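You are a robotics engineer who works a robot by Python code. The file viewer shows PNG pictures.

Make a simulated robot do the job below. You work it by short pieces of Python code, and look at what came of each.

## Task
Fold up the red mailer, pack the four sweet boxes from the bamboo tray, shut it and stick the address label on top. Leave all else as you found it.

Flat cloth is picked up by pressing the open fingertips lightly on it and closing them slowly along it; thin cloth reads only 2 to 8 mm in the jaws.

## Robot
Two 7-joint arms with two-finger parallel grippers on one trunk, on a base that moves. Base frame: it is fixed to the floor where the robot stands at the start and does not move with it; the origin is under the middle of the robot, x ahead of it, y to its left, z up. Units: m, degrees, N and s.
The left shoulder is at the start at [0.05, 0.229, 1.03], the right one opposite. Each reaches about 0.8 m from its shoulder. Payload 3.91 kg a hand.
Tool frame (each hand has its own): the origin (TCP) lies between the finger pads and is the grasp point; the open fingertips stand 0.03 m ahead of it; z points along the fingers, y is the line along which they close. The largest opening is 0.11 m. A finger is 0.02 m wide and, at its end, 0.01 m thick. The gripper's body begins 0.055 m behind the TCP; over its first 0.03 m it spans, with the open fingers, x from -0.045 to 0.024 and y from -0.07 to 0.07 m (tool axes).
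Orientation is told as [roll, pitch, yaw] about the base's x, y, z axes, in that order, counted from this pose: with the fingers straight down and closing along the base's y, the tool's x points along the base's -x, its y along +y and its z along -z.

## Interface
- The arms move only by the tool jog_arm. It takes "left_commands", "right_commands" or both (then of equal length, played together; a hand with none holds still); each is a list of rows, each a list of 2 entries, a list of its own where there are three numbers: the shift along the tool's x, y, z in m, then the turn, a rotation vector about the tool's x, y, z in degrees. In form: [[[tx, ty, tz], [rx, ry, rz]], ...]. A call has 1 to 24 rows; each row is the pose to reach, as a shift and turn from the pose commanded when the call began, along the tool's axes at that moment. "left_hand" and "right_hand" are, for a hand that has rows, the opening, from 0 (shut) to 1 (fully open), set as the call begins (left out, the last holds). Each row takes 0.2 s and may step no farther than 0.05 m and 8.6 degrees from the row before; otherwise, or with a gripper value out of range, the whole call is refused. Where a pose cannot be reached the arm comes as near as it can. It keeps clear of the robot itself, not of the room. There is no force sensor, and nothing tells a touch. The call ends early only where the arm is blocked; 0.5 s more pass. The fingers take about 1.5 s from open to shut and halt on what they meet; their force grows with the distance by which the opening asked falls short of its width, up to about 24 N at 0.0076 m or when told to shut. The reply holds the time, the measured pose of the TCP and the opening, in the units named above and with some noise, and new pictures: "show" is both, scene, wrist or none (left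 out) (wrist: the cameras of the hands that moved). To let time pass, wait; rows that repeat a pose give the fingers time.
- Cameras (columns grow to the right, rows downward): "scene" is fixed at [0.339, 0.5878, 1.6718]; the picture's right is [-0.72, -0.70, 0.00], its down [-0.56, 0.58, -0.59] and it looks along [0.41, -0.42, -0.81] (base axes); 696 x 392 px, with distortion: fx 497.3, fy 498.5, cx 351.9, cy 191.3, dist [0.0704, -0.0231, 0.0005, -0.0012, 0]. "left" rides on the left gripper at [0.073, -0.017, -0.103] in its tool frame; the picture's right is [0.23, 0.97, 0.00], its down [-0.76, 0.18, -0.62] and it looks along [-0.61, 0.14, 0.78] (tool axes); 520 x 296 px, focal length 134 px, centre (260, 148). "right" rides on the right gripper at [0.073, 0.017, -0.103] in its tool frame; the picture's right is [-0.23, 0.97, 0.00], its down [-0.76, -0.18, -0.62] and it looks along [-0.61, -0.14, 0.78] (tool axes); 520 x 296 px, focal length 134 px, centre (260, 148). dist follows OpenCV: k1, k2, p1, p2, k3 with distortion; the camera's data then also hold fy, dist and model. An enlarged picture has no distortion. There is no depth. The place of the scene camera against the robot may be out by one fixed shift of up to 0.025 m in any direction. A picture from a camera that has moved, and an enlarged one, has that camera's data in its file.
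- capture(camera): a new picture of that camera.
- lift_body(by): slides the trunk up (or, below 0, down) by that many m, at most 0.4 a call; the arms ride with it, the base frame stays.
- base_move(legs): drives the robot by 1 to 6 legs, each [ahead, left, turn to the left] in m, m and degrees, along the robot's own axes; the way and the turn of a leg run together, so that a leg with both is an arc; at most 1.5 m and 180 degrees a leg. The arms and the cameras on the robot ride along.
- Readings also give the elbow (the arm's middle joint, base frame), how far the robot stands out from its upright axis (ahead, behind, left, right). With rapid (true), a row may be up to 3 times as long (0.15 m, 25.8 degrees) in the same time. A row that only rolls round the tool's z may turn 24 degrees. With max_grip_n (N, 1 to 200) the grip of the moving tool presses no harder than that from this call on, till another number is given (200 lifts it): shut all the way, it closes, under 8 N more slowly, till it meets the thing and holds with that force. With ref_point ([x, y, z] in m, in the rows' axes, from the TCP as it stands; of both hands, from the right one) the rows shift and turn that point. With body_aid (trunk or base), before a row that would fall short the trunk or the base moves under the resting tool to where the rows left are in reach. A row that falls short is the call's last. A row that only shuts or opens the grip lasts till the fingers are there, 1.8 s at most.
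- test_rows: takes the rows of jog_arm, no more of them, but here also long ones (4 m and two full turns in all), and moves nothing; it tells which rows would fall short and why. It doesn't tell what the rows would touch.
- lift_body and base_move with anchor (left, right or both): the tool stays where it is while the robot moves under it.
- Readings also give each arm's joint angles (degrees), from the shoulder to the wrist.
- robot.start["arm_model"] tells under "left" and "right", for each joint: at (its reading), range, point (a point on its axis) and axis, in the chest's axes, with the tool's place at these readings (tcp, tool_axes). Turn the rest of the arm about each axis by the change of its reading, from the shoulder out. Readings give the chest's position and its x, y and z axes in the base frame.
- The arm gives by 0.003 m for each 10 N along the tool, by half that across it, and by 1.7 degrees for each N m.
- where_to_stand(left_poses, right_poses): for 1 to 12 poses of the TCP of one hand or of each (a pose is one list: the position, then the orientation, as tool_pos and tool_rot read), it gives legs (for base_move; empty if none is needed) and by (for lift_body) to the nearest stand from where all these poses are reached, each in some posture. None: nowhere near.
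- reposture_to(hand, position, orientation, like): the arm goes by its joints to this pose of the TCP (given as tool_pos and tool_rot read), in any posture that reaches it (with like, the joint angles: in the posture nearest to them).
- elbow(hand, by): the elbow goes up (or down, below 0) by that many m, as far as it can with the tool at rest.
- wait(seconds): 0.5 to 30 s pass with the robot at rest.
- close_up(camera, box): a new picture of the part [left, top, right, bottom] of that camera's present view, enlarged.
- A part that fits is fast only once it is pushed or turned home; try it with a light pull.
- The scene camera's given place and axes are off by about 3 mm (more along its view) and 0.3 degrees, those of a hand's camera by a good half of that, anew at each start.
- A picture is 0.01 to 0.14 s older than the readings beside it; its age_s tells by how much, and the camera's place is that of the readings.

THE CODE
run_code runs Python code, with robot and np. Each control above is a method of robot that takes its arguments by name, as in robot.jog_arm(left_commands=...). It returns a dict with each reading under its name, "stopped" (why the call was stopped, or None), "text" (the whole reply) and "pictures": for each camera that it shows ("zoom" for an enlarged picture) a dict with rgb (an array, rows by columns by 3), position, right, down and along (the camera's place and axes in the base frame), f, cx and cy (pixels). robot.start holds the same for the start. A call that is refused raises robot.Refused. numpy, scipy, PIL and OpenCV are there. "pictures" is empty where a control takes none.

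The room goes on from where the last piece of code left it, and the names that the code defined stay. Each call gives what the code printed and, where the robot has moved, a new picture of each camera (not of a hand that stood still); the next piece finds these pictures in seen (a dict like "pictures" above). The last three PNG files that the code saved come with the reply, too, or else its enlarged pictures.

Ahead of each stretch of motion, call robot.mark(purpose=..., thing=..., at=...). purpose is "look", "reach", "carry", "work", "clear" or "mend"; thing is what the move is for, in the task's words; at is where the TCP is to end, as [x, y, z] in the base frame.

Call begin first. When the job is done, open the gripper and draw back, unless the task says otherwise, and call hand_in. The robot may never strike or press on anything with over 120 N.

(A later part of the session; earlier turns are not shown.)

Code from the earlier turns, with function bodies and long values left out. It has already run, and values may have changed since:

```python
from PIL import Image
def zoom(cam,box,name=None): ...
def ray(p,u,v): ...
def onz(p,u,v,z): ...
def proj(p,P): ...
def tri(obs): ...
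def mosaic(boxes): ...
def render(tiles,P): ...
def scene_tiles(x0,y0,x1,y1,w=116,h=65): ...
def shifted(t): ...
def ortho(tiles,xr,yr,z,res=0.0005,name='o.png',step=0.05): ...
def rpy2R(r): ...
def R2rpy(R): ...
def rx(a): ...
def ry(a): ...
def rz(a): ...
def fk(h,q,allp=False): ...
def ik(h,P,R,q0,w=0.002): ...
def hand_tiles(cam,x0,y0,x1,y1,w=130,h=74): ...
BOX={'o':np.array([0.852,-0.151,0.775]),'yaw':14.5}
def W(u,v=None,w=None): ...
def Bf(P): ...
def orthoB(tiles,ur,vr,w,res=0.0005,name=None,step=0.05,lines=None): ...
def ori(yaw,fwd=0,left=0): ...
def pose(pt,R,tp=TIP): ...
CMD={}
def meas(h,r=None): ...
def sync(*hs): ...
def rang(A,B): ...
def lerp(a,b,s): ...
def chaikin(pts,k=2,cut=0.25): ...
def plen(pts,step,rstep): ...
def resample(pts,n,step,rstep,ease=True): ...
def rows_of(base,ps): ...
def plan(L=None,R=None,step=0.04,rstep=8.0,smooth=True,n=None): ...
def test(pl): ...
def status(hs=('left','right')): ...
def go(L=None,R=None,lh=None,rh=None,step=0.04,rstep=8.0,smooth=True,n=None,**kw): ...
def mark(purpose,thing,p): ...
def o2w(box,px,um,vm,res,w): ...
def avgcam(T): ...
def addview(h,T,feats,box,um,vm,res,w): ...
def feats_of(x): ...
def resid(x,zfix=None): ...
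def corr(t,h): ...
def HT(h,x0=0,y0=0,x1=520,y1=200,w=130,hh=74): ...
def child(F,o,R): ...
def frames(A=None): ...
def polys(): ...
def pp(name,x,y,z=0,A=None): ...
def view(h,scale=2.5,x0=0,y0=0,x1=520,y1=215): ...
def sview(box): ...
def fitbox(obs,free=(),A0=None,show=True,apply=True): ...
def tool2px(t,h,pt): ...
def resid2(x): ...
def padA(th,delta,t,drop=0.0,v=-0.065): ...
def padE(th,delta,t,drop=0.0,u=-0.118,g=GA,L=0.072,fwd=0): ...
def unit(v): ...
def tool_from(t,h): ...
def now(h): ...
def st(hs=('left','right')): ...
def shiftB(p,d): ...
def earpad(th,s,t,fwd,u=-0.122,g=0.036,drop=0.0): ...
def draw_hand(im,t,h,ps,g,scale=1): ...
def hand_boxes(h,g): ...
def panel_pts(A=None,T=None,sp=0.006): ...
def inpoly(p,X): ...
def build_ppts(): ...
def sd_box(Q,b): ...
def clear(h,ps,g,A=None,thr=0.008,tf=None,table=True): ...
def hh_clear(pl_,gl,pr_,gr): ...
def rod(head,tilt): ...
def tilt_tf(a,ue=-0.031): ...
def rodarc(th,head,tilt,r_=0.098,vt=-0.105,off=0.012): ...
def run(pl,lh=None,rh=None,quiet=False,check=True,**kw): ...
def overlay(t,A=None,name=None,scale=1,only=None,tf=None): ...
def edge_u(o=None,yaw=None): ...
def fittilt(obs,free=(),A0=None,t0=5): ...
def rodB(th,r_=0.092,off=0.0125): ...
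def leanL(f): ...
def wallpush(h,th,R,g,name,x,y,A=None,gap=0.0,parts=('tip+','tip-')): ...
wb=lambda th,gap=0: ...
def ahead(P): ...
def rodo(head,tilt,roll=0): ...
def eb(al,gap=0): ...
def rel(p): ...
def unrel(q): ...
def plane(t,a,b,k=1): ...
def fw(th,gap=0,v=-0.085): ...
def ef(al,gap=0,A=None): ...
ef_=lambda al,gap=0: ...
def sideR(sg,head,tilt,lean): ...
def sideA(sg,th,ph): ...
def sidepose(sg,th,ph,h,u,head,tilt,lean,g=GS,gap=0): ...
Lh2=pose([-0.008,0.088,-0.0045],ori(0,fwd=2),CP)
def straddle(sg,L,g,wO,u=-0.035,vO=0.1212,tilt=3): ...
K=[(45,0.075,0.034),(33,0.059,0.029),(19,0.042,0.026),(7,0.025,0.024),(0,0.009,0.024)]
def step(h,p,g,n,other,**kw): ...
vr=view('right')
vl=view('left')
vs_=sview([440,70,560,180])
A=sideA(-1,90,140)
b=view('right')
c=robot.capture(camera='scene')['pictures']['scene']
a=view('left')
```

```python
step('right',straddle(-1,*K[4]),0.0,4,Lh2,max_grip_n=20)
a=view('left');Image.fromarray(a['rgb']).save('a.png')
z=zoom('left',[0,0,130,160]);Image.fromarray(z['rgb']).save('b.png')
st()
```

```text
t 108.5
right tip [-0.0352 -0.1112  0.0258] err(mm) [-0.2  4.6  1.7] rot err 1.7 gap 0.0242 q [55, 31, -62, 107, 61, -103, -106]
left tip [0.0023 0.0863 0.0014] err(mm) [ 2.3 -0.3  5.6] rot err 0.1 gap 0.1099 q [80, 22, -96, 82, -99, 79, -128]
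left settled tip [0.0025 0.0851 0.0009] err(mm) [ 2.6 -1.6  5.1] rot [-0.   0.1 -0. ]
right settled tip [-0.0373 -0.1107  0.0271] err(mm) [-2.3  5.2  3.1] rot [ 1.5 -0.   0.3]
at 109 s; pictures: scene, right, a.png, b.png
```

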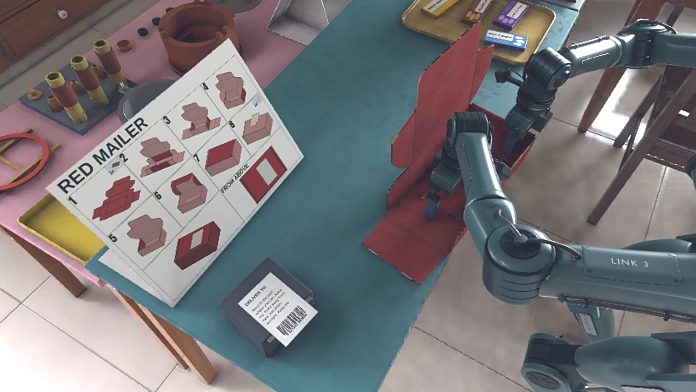

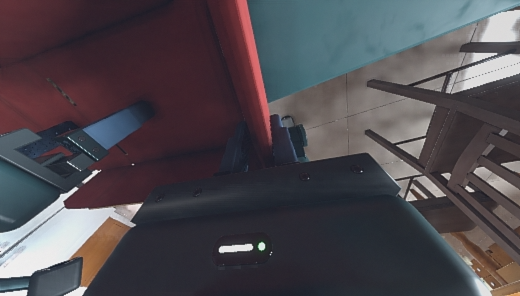

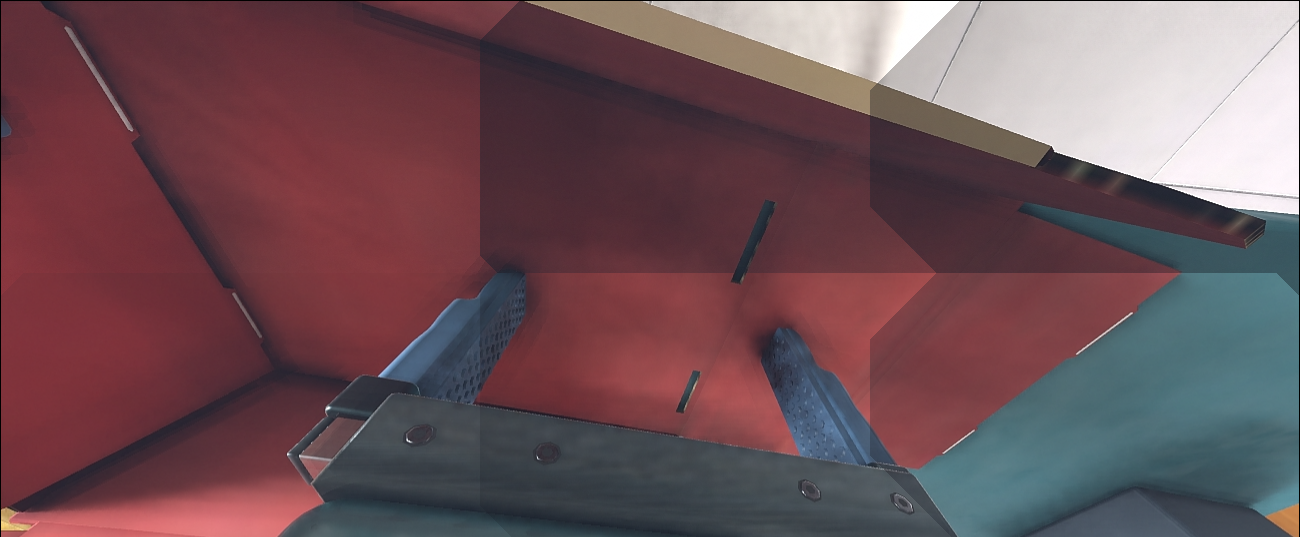

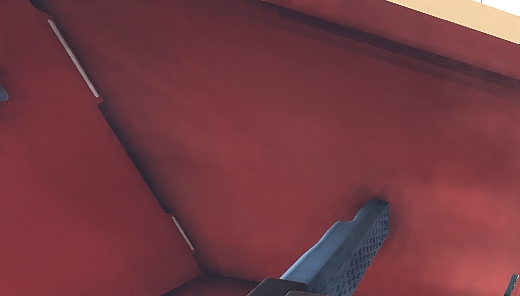

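```python
a=view('left',4,0,0,200,215);Image.fromarray(a['rgb']).save('a.png')
b=view('right',4,130,0,340,190);Image.fromarray(b['rgb']).save('b.png')
c=sview([470,90,560,190]);Image.fromarray(c['rgb']).save('c.png')
print(Bf(a['position']),Bf(b['position']))
```

```text
[-0.076   0.0657  0.13  ] [ 0.0281 -0.1312  0.1622]
at 109 s; pictures: a.png, b.png, c.png
```

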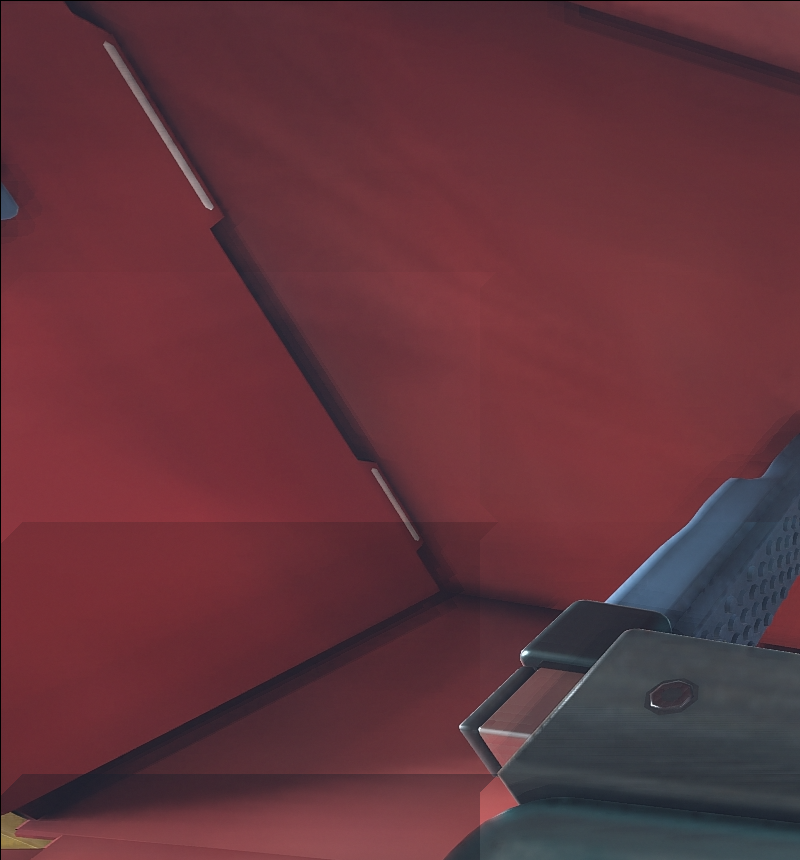

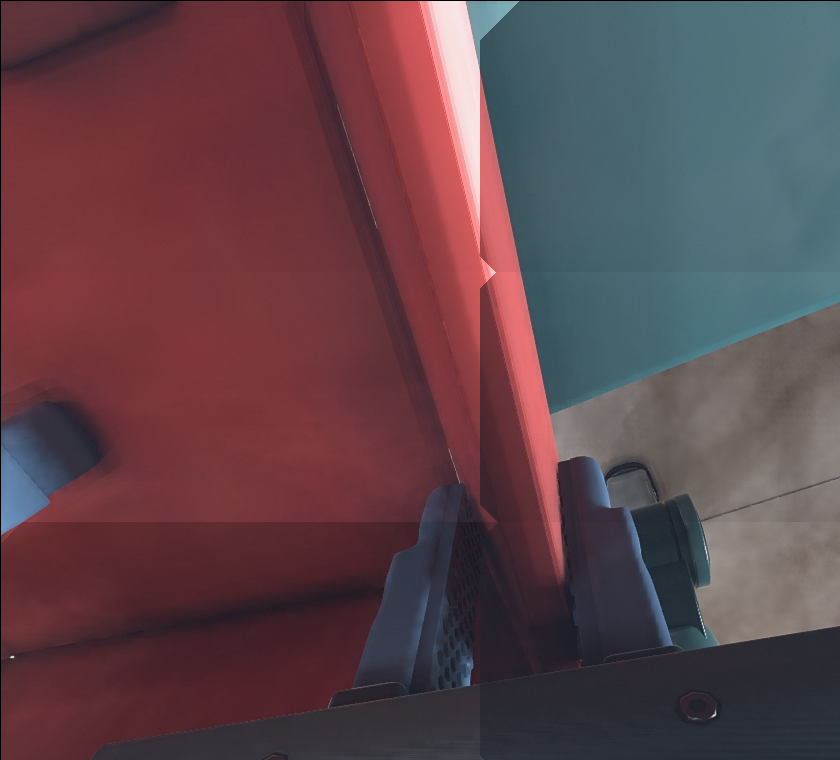

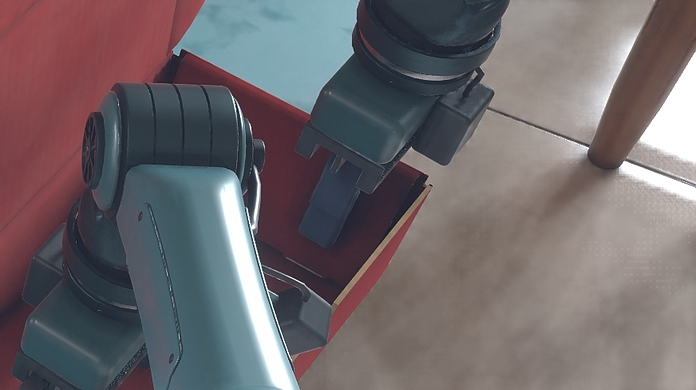

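```python
for pa,pb in [((373,468),(377,228)),((417,540),(337,105)),((211,208),(449,449))]:
    r=tri([(a,*pa),(b,*pb)]) if True else None
    print(r, Bf(r[0]) if isinstance(r,tuple) else Bf(r))
for p in [(106,43),(211,208),(373,468),(417,540)]:
    print([Bf(onz(a,*p,BOX['o'][2]+w)).round(4) for w in (0.002,0.004)])
```

```text
(array([ 0.6683, -0.1721,  0.7851]), [0.00015097397071119376, 0.00015097397071125025]) [ 0.0316 -0.0899  0.0035]
(array([ 0.6916, -0.1701,  0.7854]), [2.2127104237254967e-05, 2.2127104237136335e-05]) [ 0.0549 -0.0897  0.0038]
(array([ 0.6108, -0.1769,  0.7851]), [0.0001397622571933236, 0.00013976225719346865]) [-0.0261 -0.0902  0.0035]
[array([-0.0489, -0.0925,  0.002 ]), array([-0.0493, -0.09  ,  0.004 ])]
[array([-0.0254, -0.092 ,  0.002 ]), array([-0.0262, -0.0896,  0.004 ])]
[array([ 0.0327, -0.0918,  0.002 ]), array([ 0.031 , -0.0893,  0.004 ])]
[array([ 0.0568, -0.0919,  0.002 ]), array([ 0.0547, -0.0895,  0.004 ])]
at 109 s; pictures: none, as the robot has not moved
```

```python
a2=view('left',5,380,80,500,200);Image.fromarray(a2['rgb']).save('a.png')
z=corr(zoom('left',[10,0,80,60]),'left');Image.fromarray(z['rgb']).save('b.png')
A=dict(sR=90,rR=90,iR=73.5)
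im=overlay(b,A,only=['sR','rR','iR','base']);im.save('c.png')
a1=view('left')
for p in [(1077,353),(1132,313),(945,453),(974,431),(1180,271)]:
    print(Bf(onz(a1,*p,BOX['o'][2]+0.0015)).round(4))
```

```text
[-0.0299  0.2838  0.0015]
[-0.0524  0.284   0.0015]
[0.0511 0.2861 0.0015]
[0.0291 0.2855 0.0015]
[-0.0712  0.2806  0.0015]
at 109 s; pictures: a.png, b.png, c.png
```

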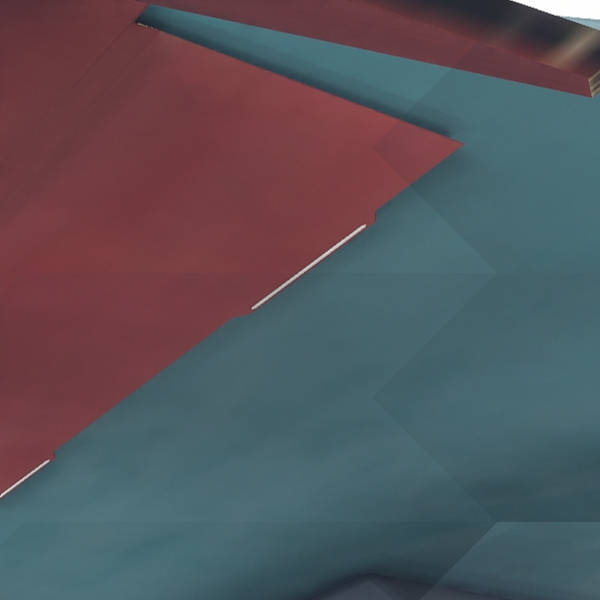

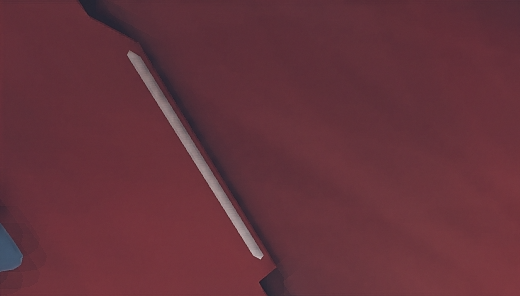

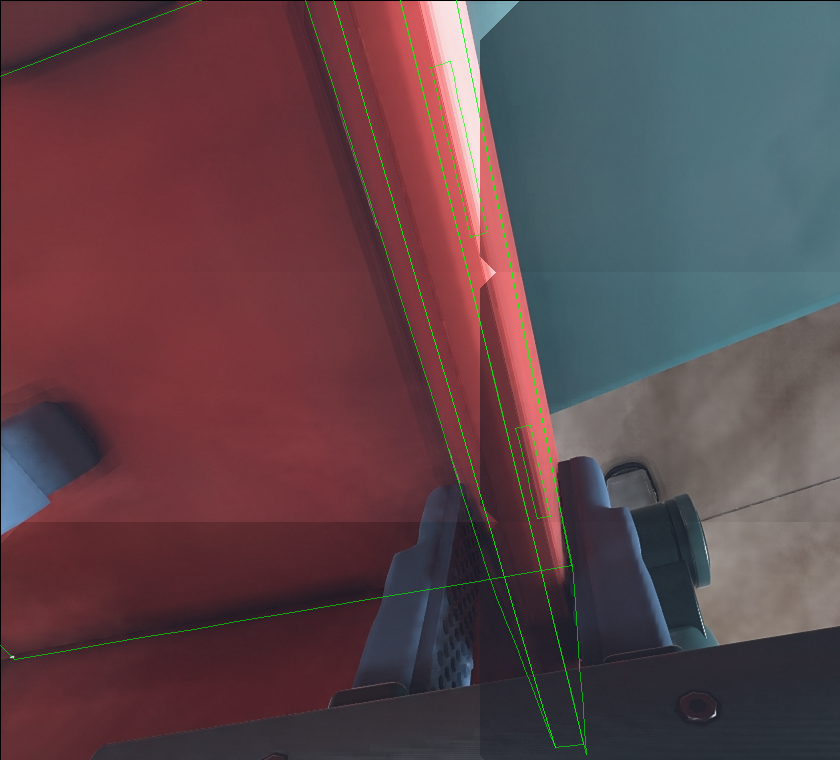

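```python
p=straddle(-1,2,0.009,0.029,vO=0.122)
mark('work','mailer right inner panel',p)
step('right',p,0.0,3,Lh2,max_grip_n=200)
a=view('left');Image.fromarray(a['rgb']).save('a.png')
st()
```

```text
t 109.6
right tip [-0.0379 -0.1135  0.0283] err(mm) [-3.   3.6 -0.9] rot err 0.8 gap 0.0195 q [55, 32, -61, 108, 61, -102, -106]
left tip [0.0021 0.0825 0.0018] err(mm) [ 2.2 -4.   6. ] rot err 0.2 gap 0.1097 q [80, 22, -96, 82, -99, 79, -127]
left settled tip [0.0017 0.0844 0.0007] err(mm) [ 1.8 -2.3  4.9] rot [-0.1  0.2  0. ]
right settled tip [-0.0386 -0.1145  0.0286] err(mm) [-3.6  2.7 -0.6] rot [ 0.7 -0.   0.3]
at 110 s; pictures: scene, right, a.png
```

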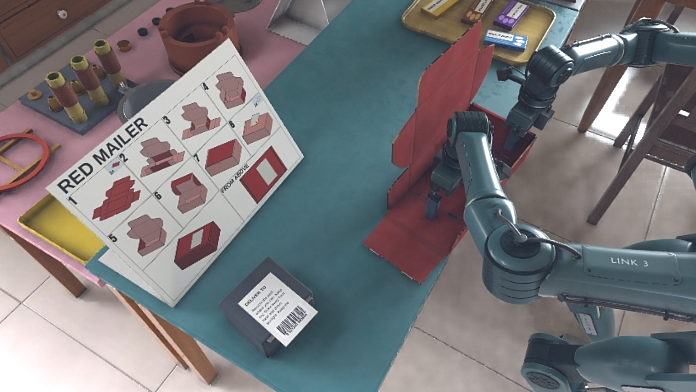

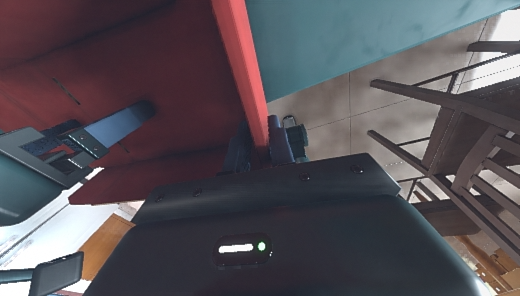

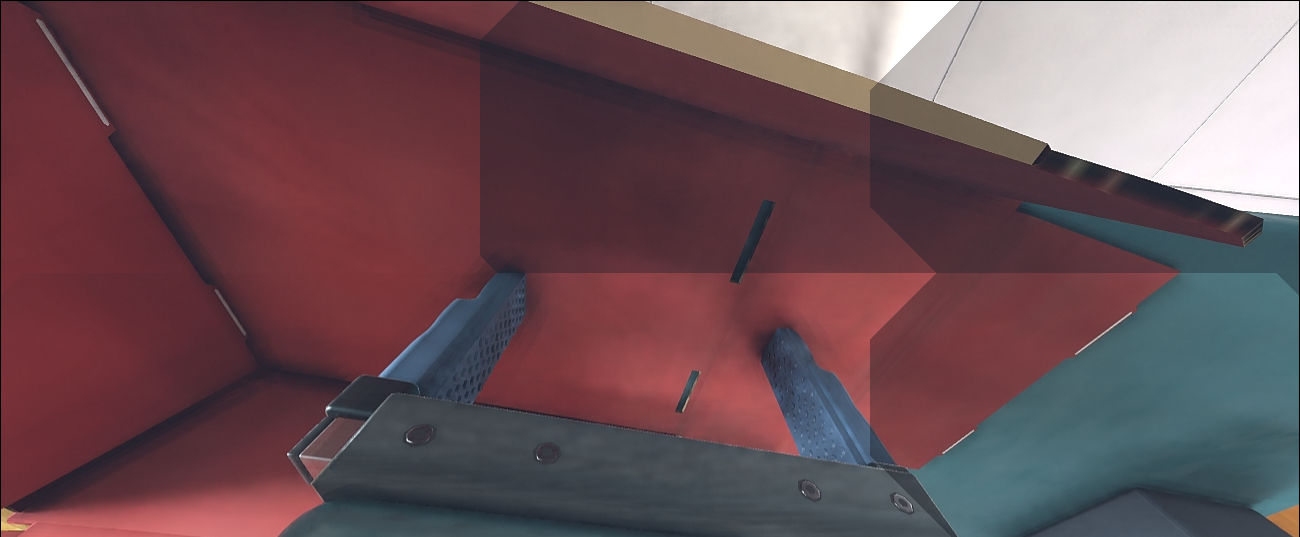

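```python
z=corr(zoom('right',[190,0,300,62]),'right');Image.fromarray(z['rgb']).resize((1040,592),Image.BICUBIC).save('a.png')
z2=corr(zoom('left',[0,180,70,220]),'left');Image.fromarray(z2['rgb']).resize((1040,592),Image.BICUBIC).save('b.png')
z3=sview([505,118,541,148]);Image.fromarray(z3['rgb']).save('c.png')
for p in [(39,20),(107,125),(216,290),(245,335)]:
    print(Bf(onz(a,*p,BOX['o'][2]+0.0036)).round(4))
```

```text
[-0.0497 -0.0974  0.0036]
[-0.0264 -0.0974  0.0036]
[ 0.031  -0.0968  0.0036]
[ 0.0545 -0.0969  0.0036]
at 110 s; pictures: a.png, b.png, c.png
```

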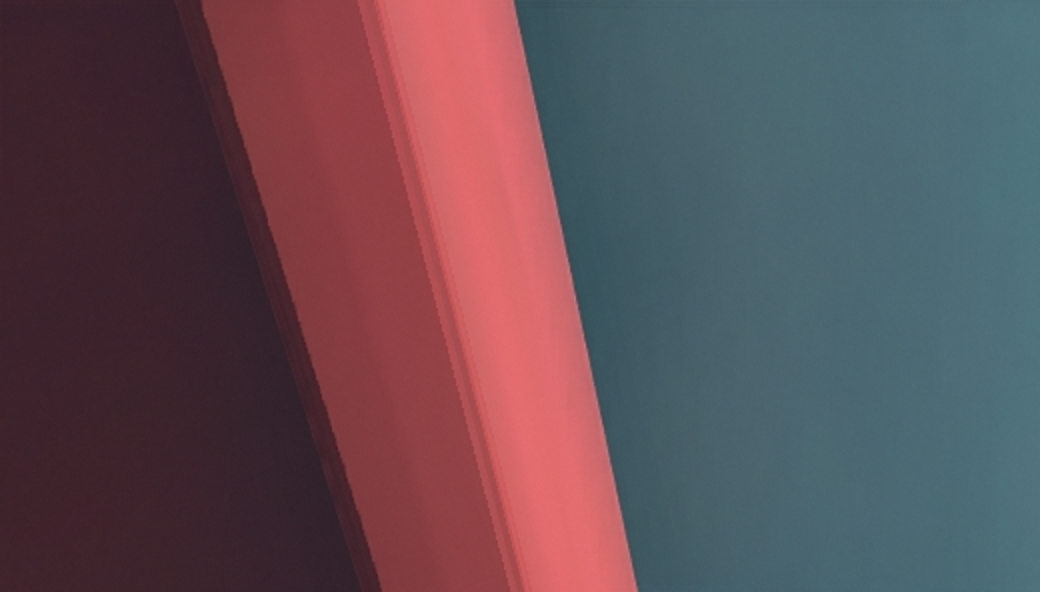

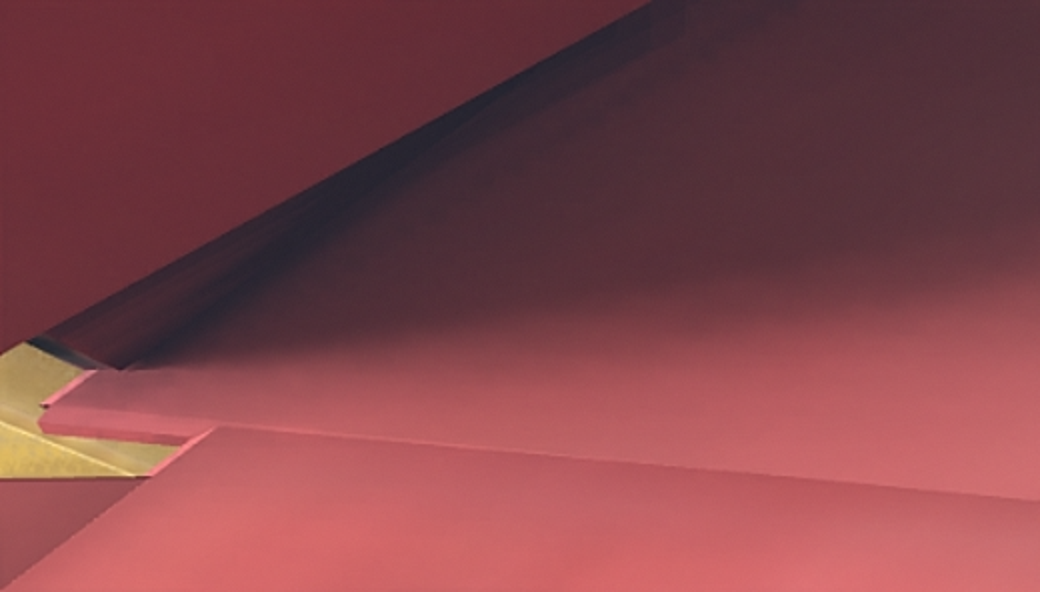

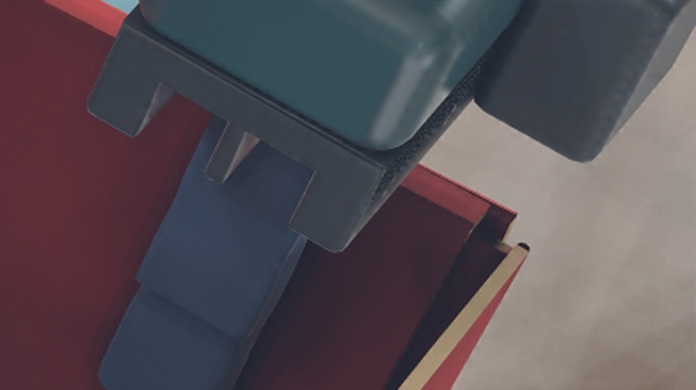

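```python
Lh3=(Lh2[0]+np.array([0,0,-0.005]),Lh2[1])
p=straddle(-1,3,0.009,0.033,vO=0.126)
mark('work','mailer right inner panel',p)
ps=plan(R=[p],n=3)['right']
run({'right':[CMD['right']]+ps,'left':[Lh3]*4},rh=0.0)
a=view('left');Image.fromarray(a['rgb']).save('a.png')
st()
```

```text
t 111.0
right tip [-0.0375 -0.1185  0.0301] err(mm) [-2.5  3.1 -3.2] rot err 0.3 gap 0.0114 q [54, 33, -61, 108, 62, -102, -106]
left tip [0.0021 0.0819 0.0017] err(mm) [ 2.4 -4.6 10.9] rot err 0.5 gap 0.1096 q [80, 21, -95, 82, -99, 79, -128]
left settled tip [0.0016 0.0842 0.0013] err(mm) [ 1.9 -2.4 10.5] rot [-0.2  0.5 -0.2]
right settled tip [-0.0385 -0.1176  0.0304] err(mm) [-3.5  3.9 -2.8] rot [ 0.  -0.   0.3]
at 111 s; pictures: scene, right, a.png
```

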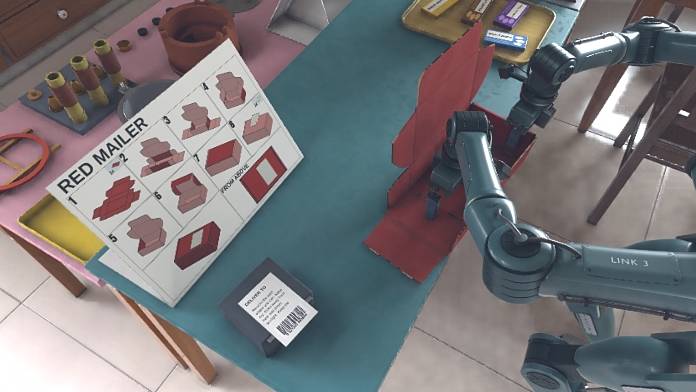

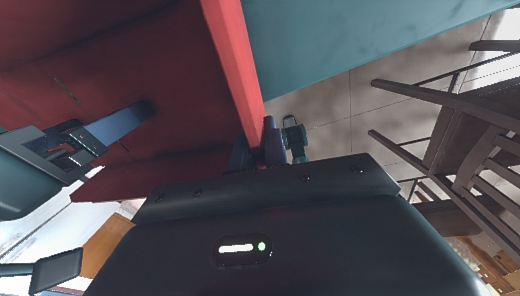

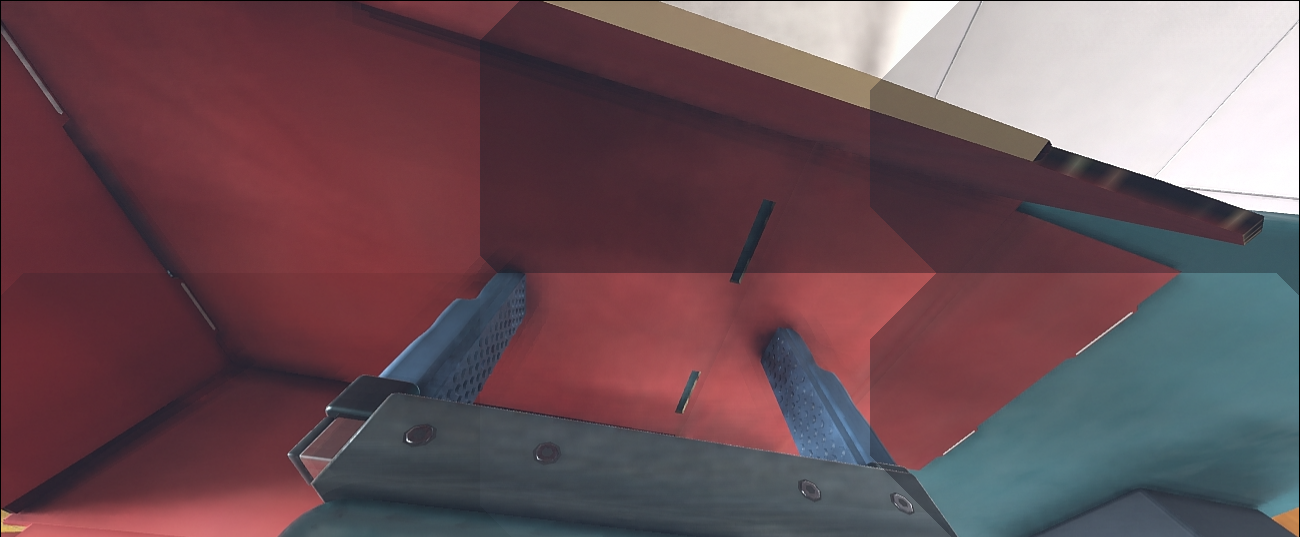

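```python
a=view('left',6,0,0,130,170);Image.fromarray(a['rgb']).save('a.png')
overlay(a,dict(sR=89,rR=90,iR=86),'b.png',only=['base'])
z3=sview([490,115,545,160]);Image.fromarray(z3['rgb']).save('c.png')
a1=view('left')
for p in [(3,25),(62,113),(182,283),(214,329)]:
    print(Bf(onz(a1,*p,BOX['o'][2]+0.0036)).round(4))
```

```text
[-0.0466 -0.1093  0.0036]
[-0.027  -0.1101  0.0036]
[ 0.0307 -0.1101  0.0036]
[ 0.0541 -0.1103  0.0036]
at 111 s; pictures: a.png, b.png, c.png
```

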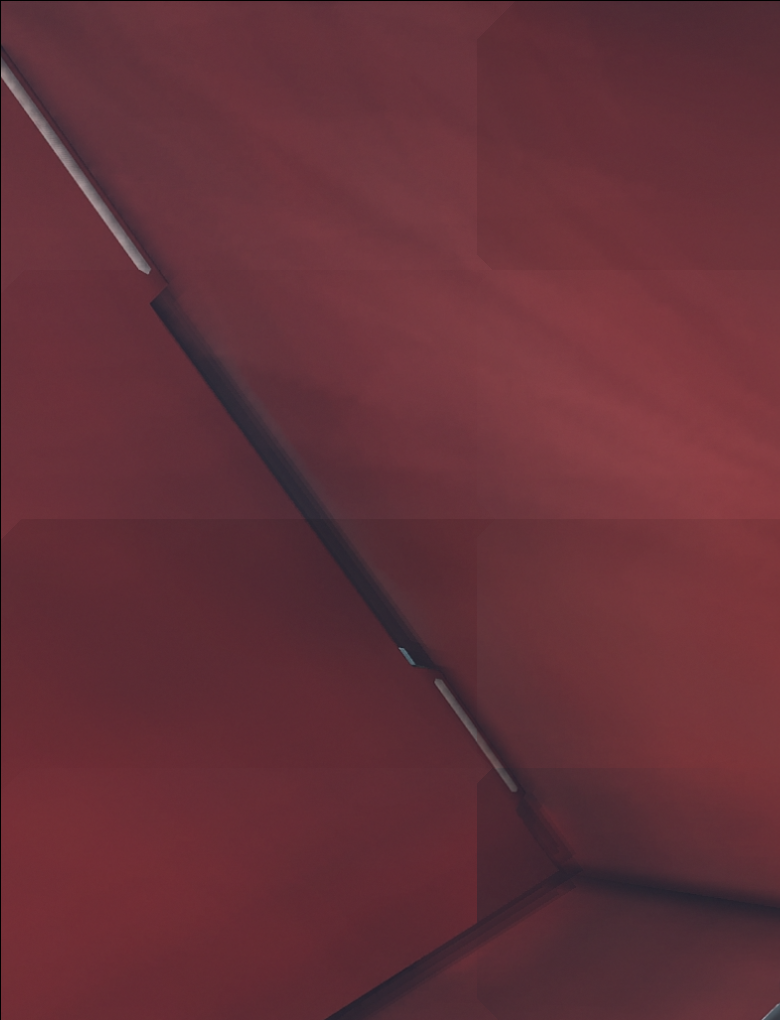

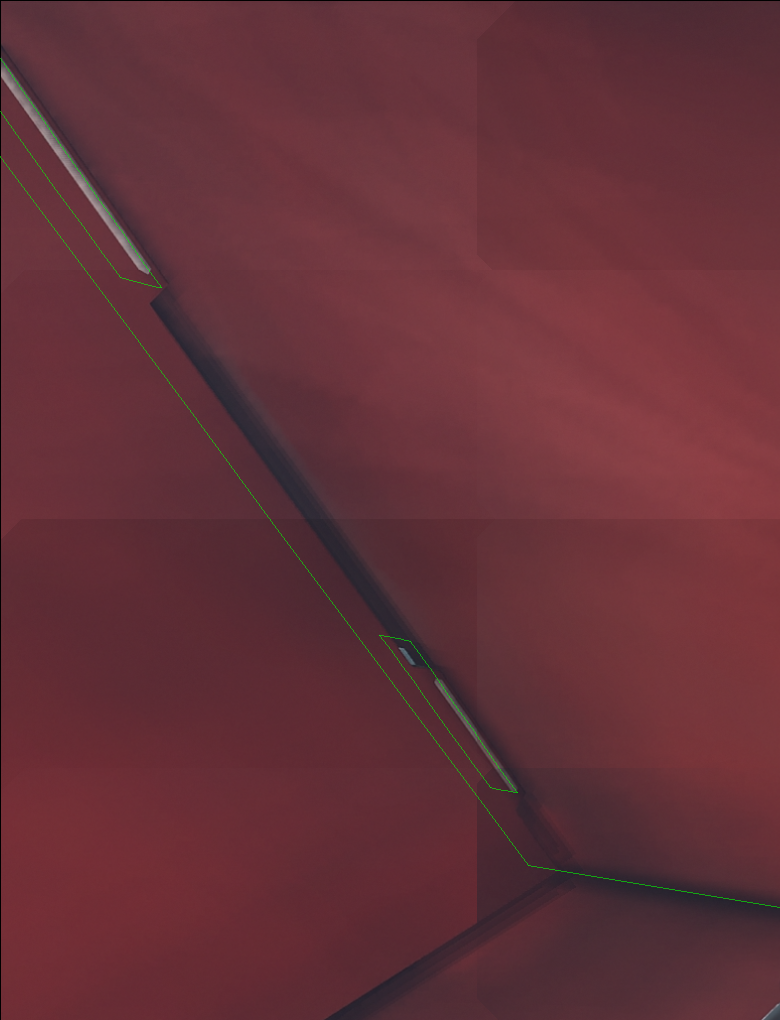

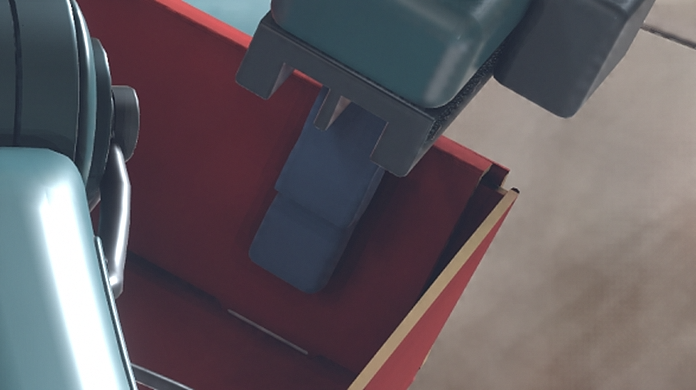

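```python
p=straddle(-1,0.5,0.009,0.0345,vO=0.1285)
mark('work','mailer right inner panel',p)
step('right',p,0.0,3,Lh3)
a=view('left',6,0,0,130,170);Image.fromarray(a['rgb']).save('a.png')
z3=sview([490,115,545,160]);Image.fromarray(z3['rgb']).save('c.png')
st()
```

```text
t 111.8
right tip [-0.0372 -0.1199  0.0304] err(mm) [-2.2  4.1 -4.1] rot err 0.1 gap 0.0092 q [59, 33, -66, 108, 64, -102, -104]
left tip [0.0019 0.0821 0.0014] err(mm) [ 2.1 -4.3 10.6] rot err 0.6 gap 0.1096 q [81, 22, -95, 82, -99, 79, -128]
left settled tip [0.0011 0.0843 0.0019] err(mm) [ 1.4 -2.2 11.1] rot [-0.3  0.4 -0.2]
right settled tip [-0.0373 -0.1197  0.0317] err(mm) [-2.3  4.3 -2.8] rot [-0.1  0.   0.2]
at 112 s; pictures: scene, a.png, c.png
```

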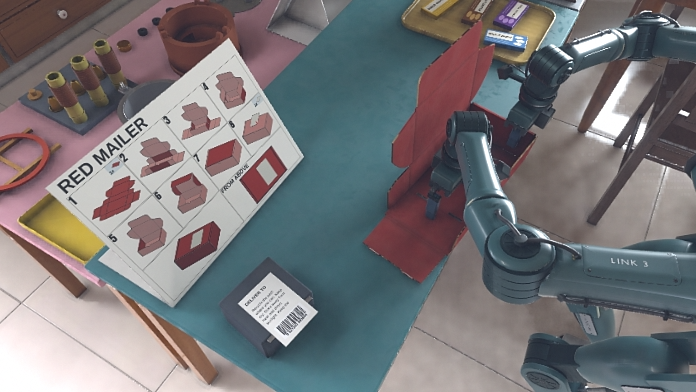

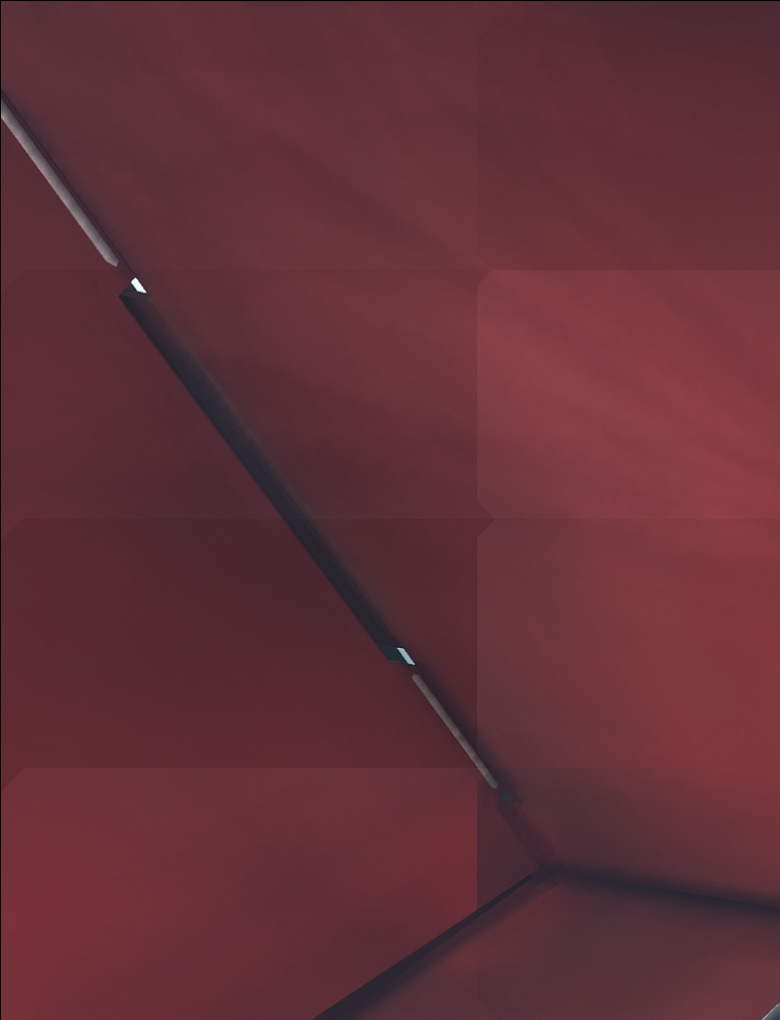

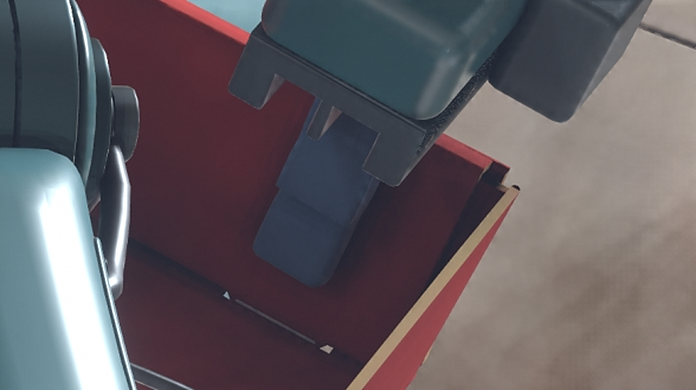

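```python
p=straddle(-1,0,0.009,0.021,vO=0.1245)
mark('work','mailer right inner panel',p)
step('right',p,0.0,4,Lh3,max_grip_n=14)
a=view('left',6,0,0,130,170);Image.fromarray(a['rgb']).save('a.png')
z3=sview([490,115,545,160]);Image.fromarray(z3['rgb']).save('c.png')
st()
```

```text
t 112.8
right tip [-0.0364 -0.1215  0.0285] err(mm) [-1.6 -1.5  7.5] rot err 0.4 gap 0.0092 q [58, 33, -66, 107, 63, -102, -105]
left tip [0.0017 0.082  0.0013] err(mm) [ 1.9 -4.5 10.5] rot err 0.3 gap 0.1096 q [80, 21, -96, 82, -99, 79, -128]
left settled tip [0.0027 0.0832 0.0014] err(mm) [ 2.7 -3.4 10.5] rot [-0.1  0.1 -0.1]
right settled tip [-0.0387 -0.1197  0.0287] err(mm) [-3.8  0.4  7.7] rot [-0.1 -0.3  0.3]
at 113 s; pictures: scene, a.png, c.png
```

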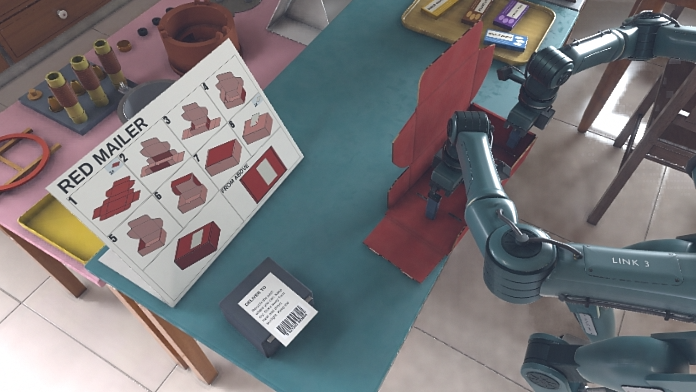

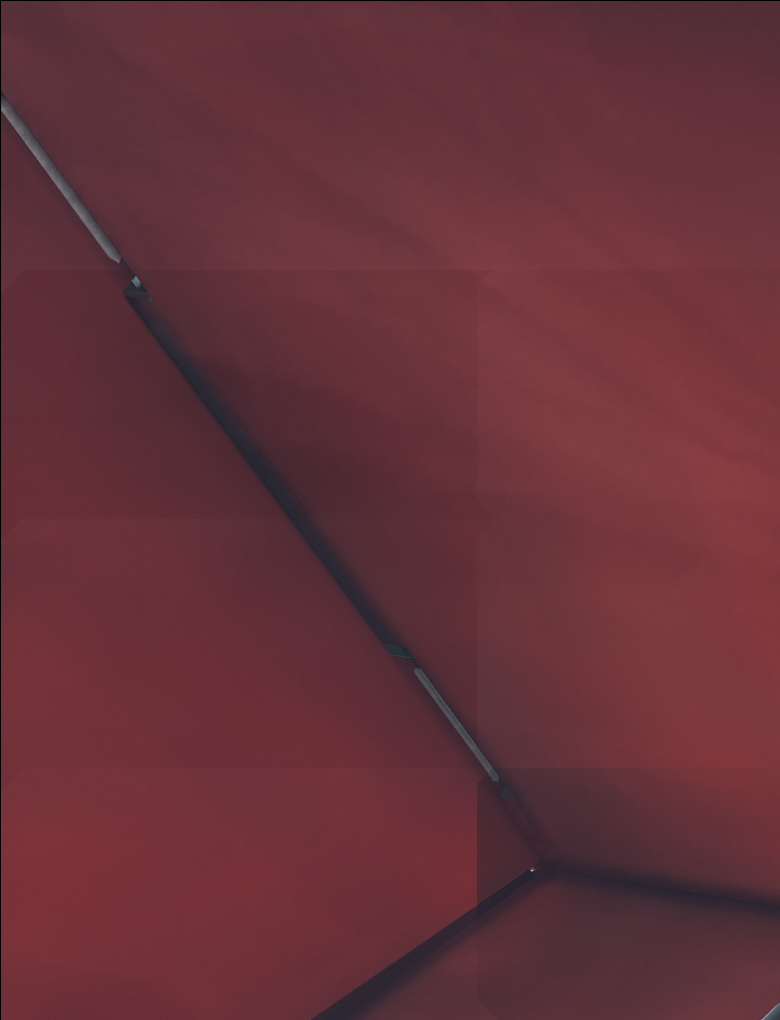

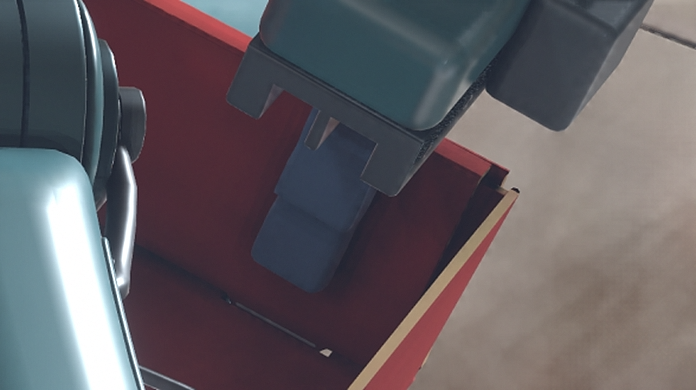

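```python
p=straddle(-1,0,0.009,0.019,vO=0.1245)
step('right',p,0.0,3,Lh3,max_grip_n=8)
a=view('left',6,0,0,130,170);Image.fromarray(a['rgb']).save('a.png')
z3=sview([490,115,545,160]);Image.fromarray(z3['rgb']).save('c.png')
st()
```

```text
t 113.4
right tip [-0.0364 -0.121   0.025 ] err(mm) [-1.5 -0.8  6. ] rot err 0.4 gap 0.0098 q [58, 33, -66, 107, 63, -101, -105]
left tip [0.0018 0.082  0.0012] err(mm) [ 2.  -4.5 10.4] rot err 0.4 gap 0.1096 q [80, 21, -95, 82, -99, 79, -128]
left settled tip [0.0027 0.0832 0.0013] err(mm) [ 2.8 -3.4 10.5] rot [-0.1  0.2 -0.1]
right settled tip [-0.0382 -0.12    0.0243] err(mm) [-3.3  0.2  5.3] rot [-0.3 -0.2  0.2]
at 113 s; pictures: scene, right, a.png, c.png
```

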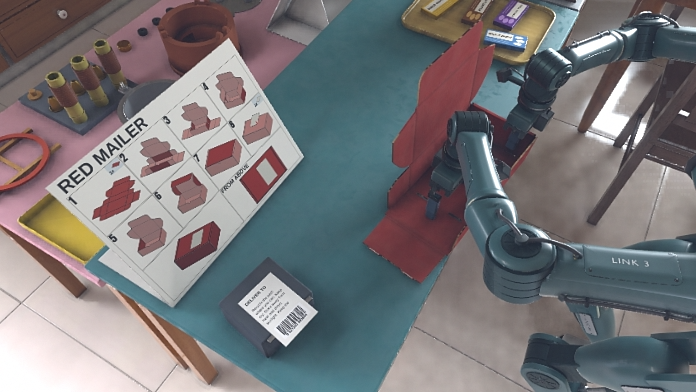

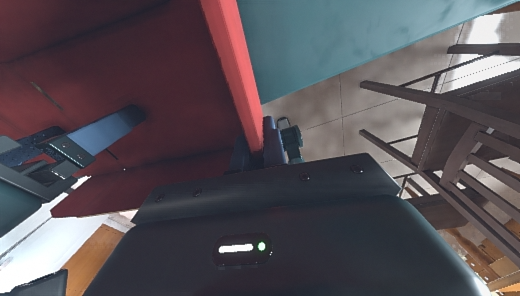

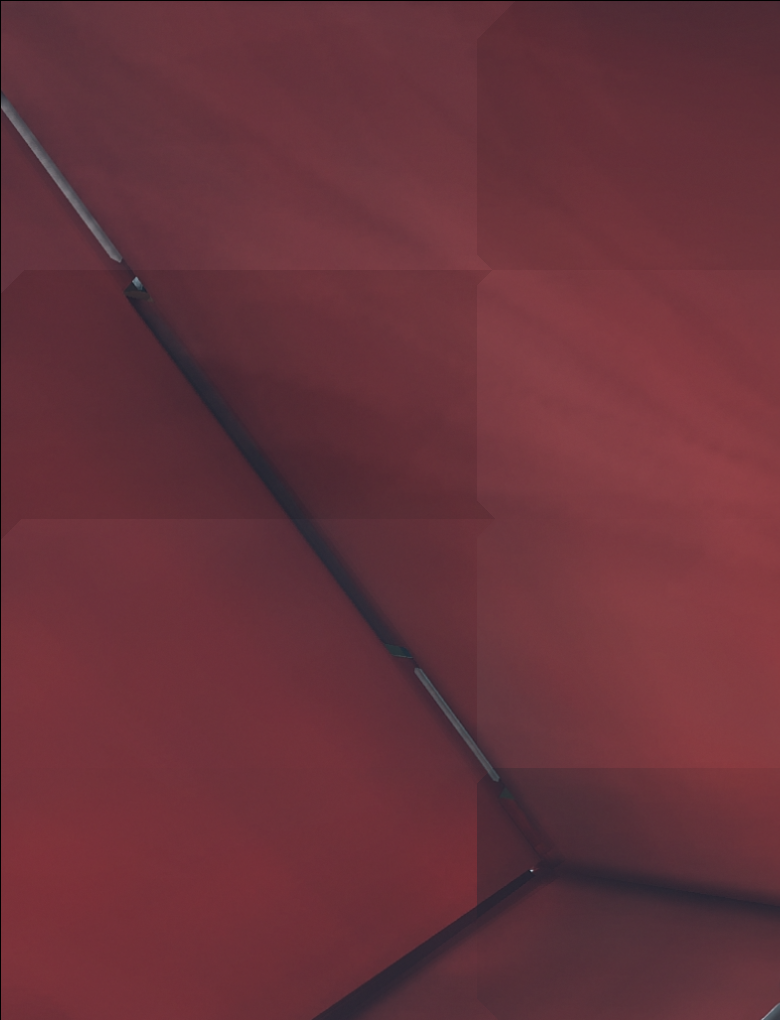

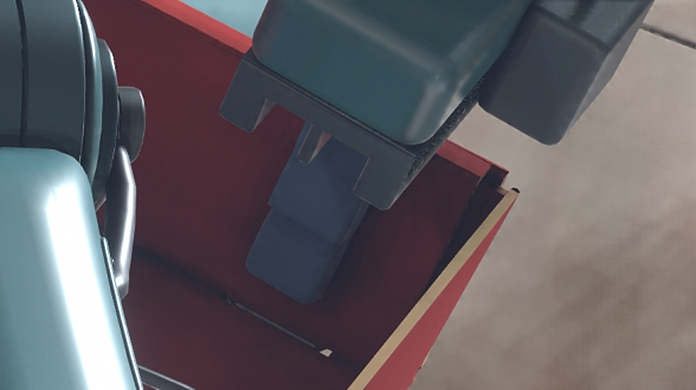

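```python
p=straddle(-1,0,0.009,0.025,vO=0.1235)
mark('clear','mailer right inner panel',p)
step('right',p,0.02,3,Lh3)
a=view('left',6,0,0,130,170);Image.fromarray(a['rgb']).save('a.png')
z3=sview([490,115,545,160]);Image.fromarray(z3['rgb']).save('c.png')
b=view('right',4,130,0,340,190);Image.fromarray(b['rgb']).save('b.png')
st()
```

```text
t 114.3
right tip [-0.0354 -0.1196  0.0229] err(mm) [-0.4 -0.7 -2.1] rot err 0.1 gap 0.0205 q [58, 32, -66, 107, 63, -101, -105]
left tip [0.0018 0.0822 0.0012] err(mm) [ 2.  -4.4 10.4] rot err 0.2 gap 0.1096 q [81, 21, -95, 82, -99, 79, -128]
left settled tip [0.0008 0.0834 0.001 ] err(mm) [ 1.  -3.2 10.2] rot [-0.1  0.3 -0.2]
right settled tip [-0.0376 -0.1189  0.0239] err(mm) [-2.6  0.1 -1.1] rot [-0.  -0.   0.1]
at 114 s; pictures: scene, right, a.png, c.png, b.png
```

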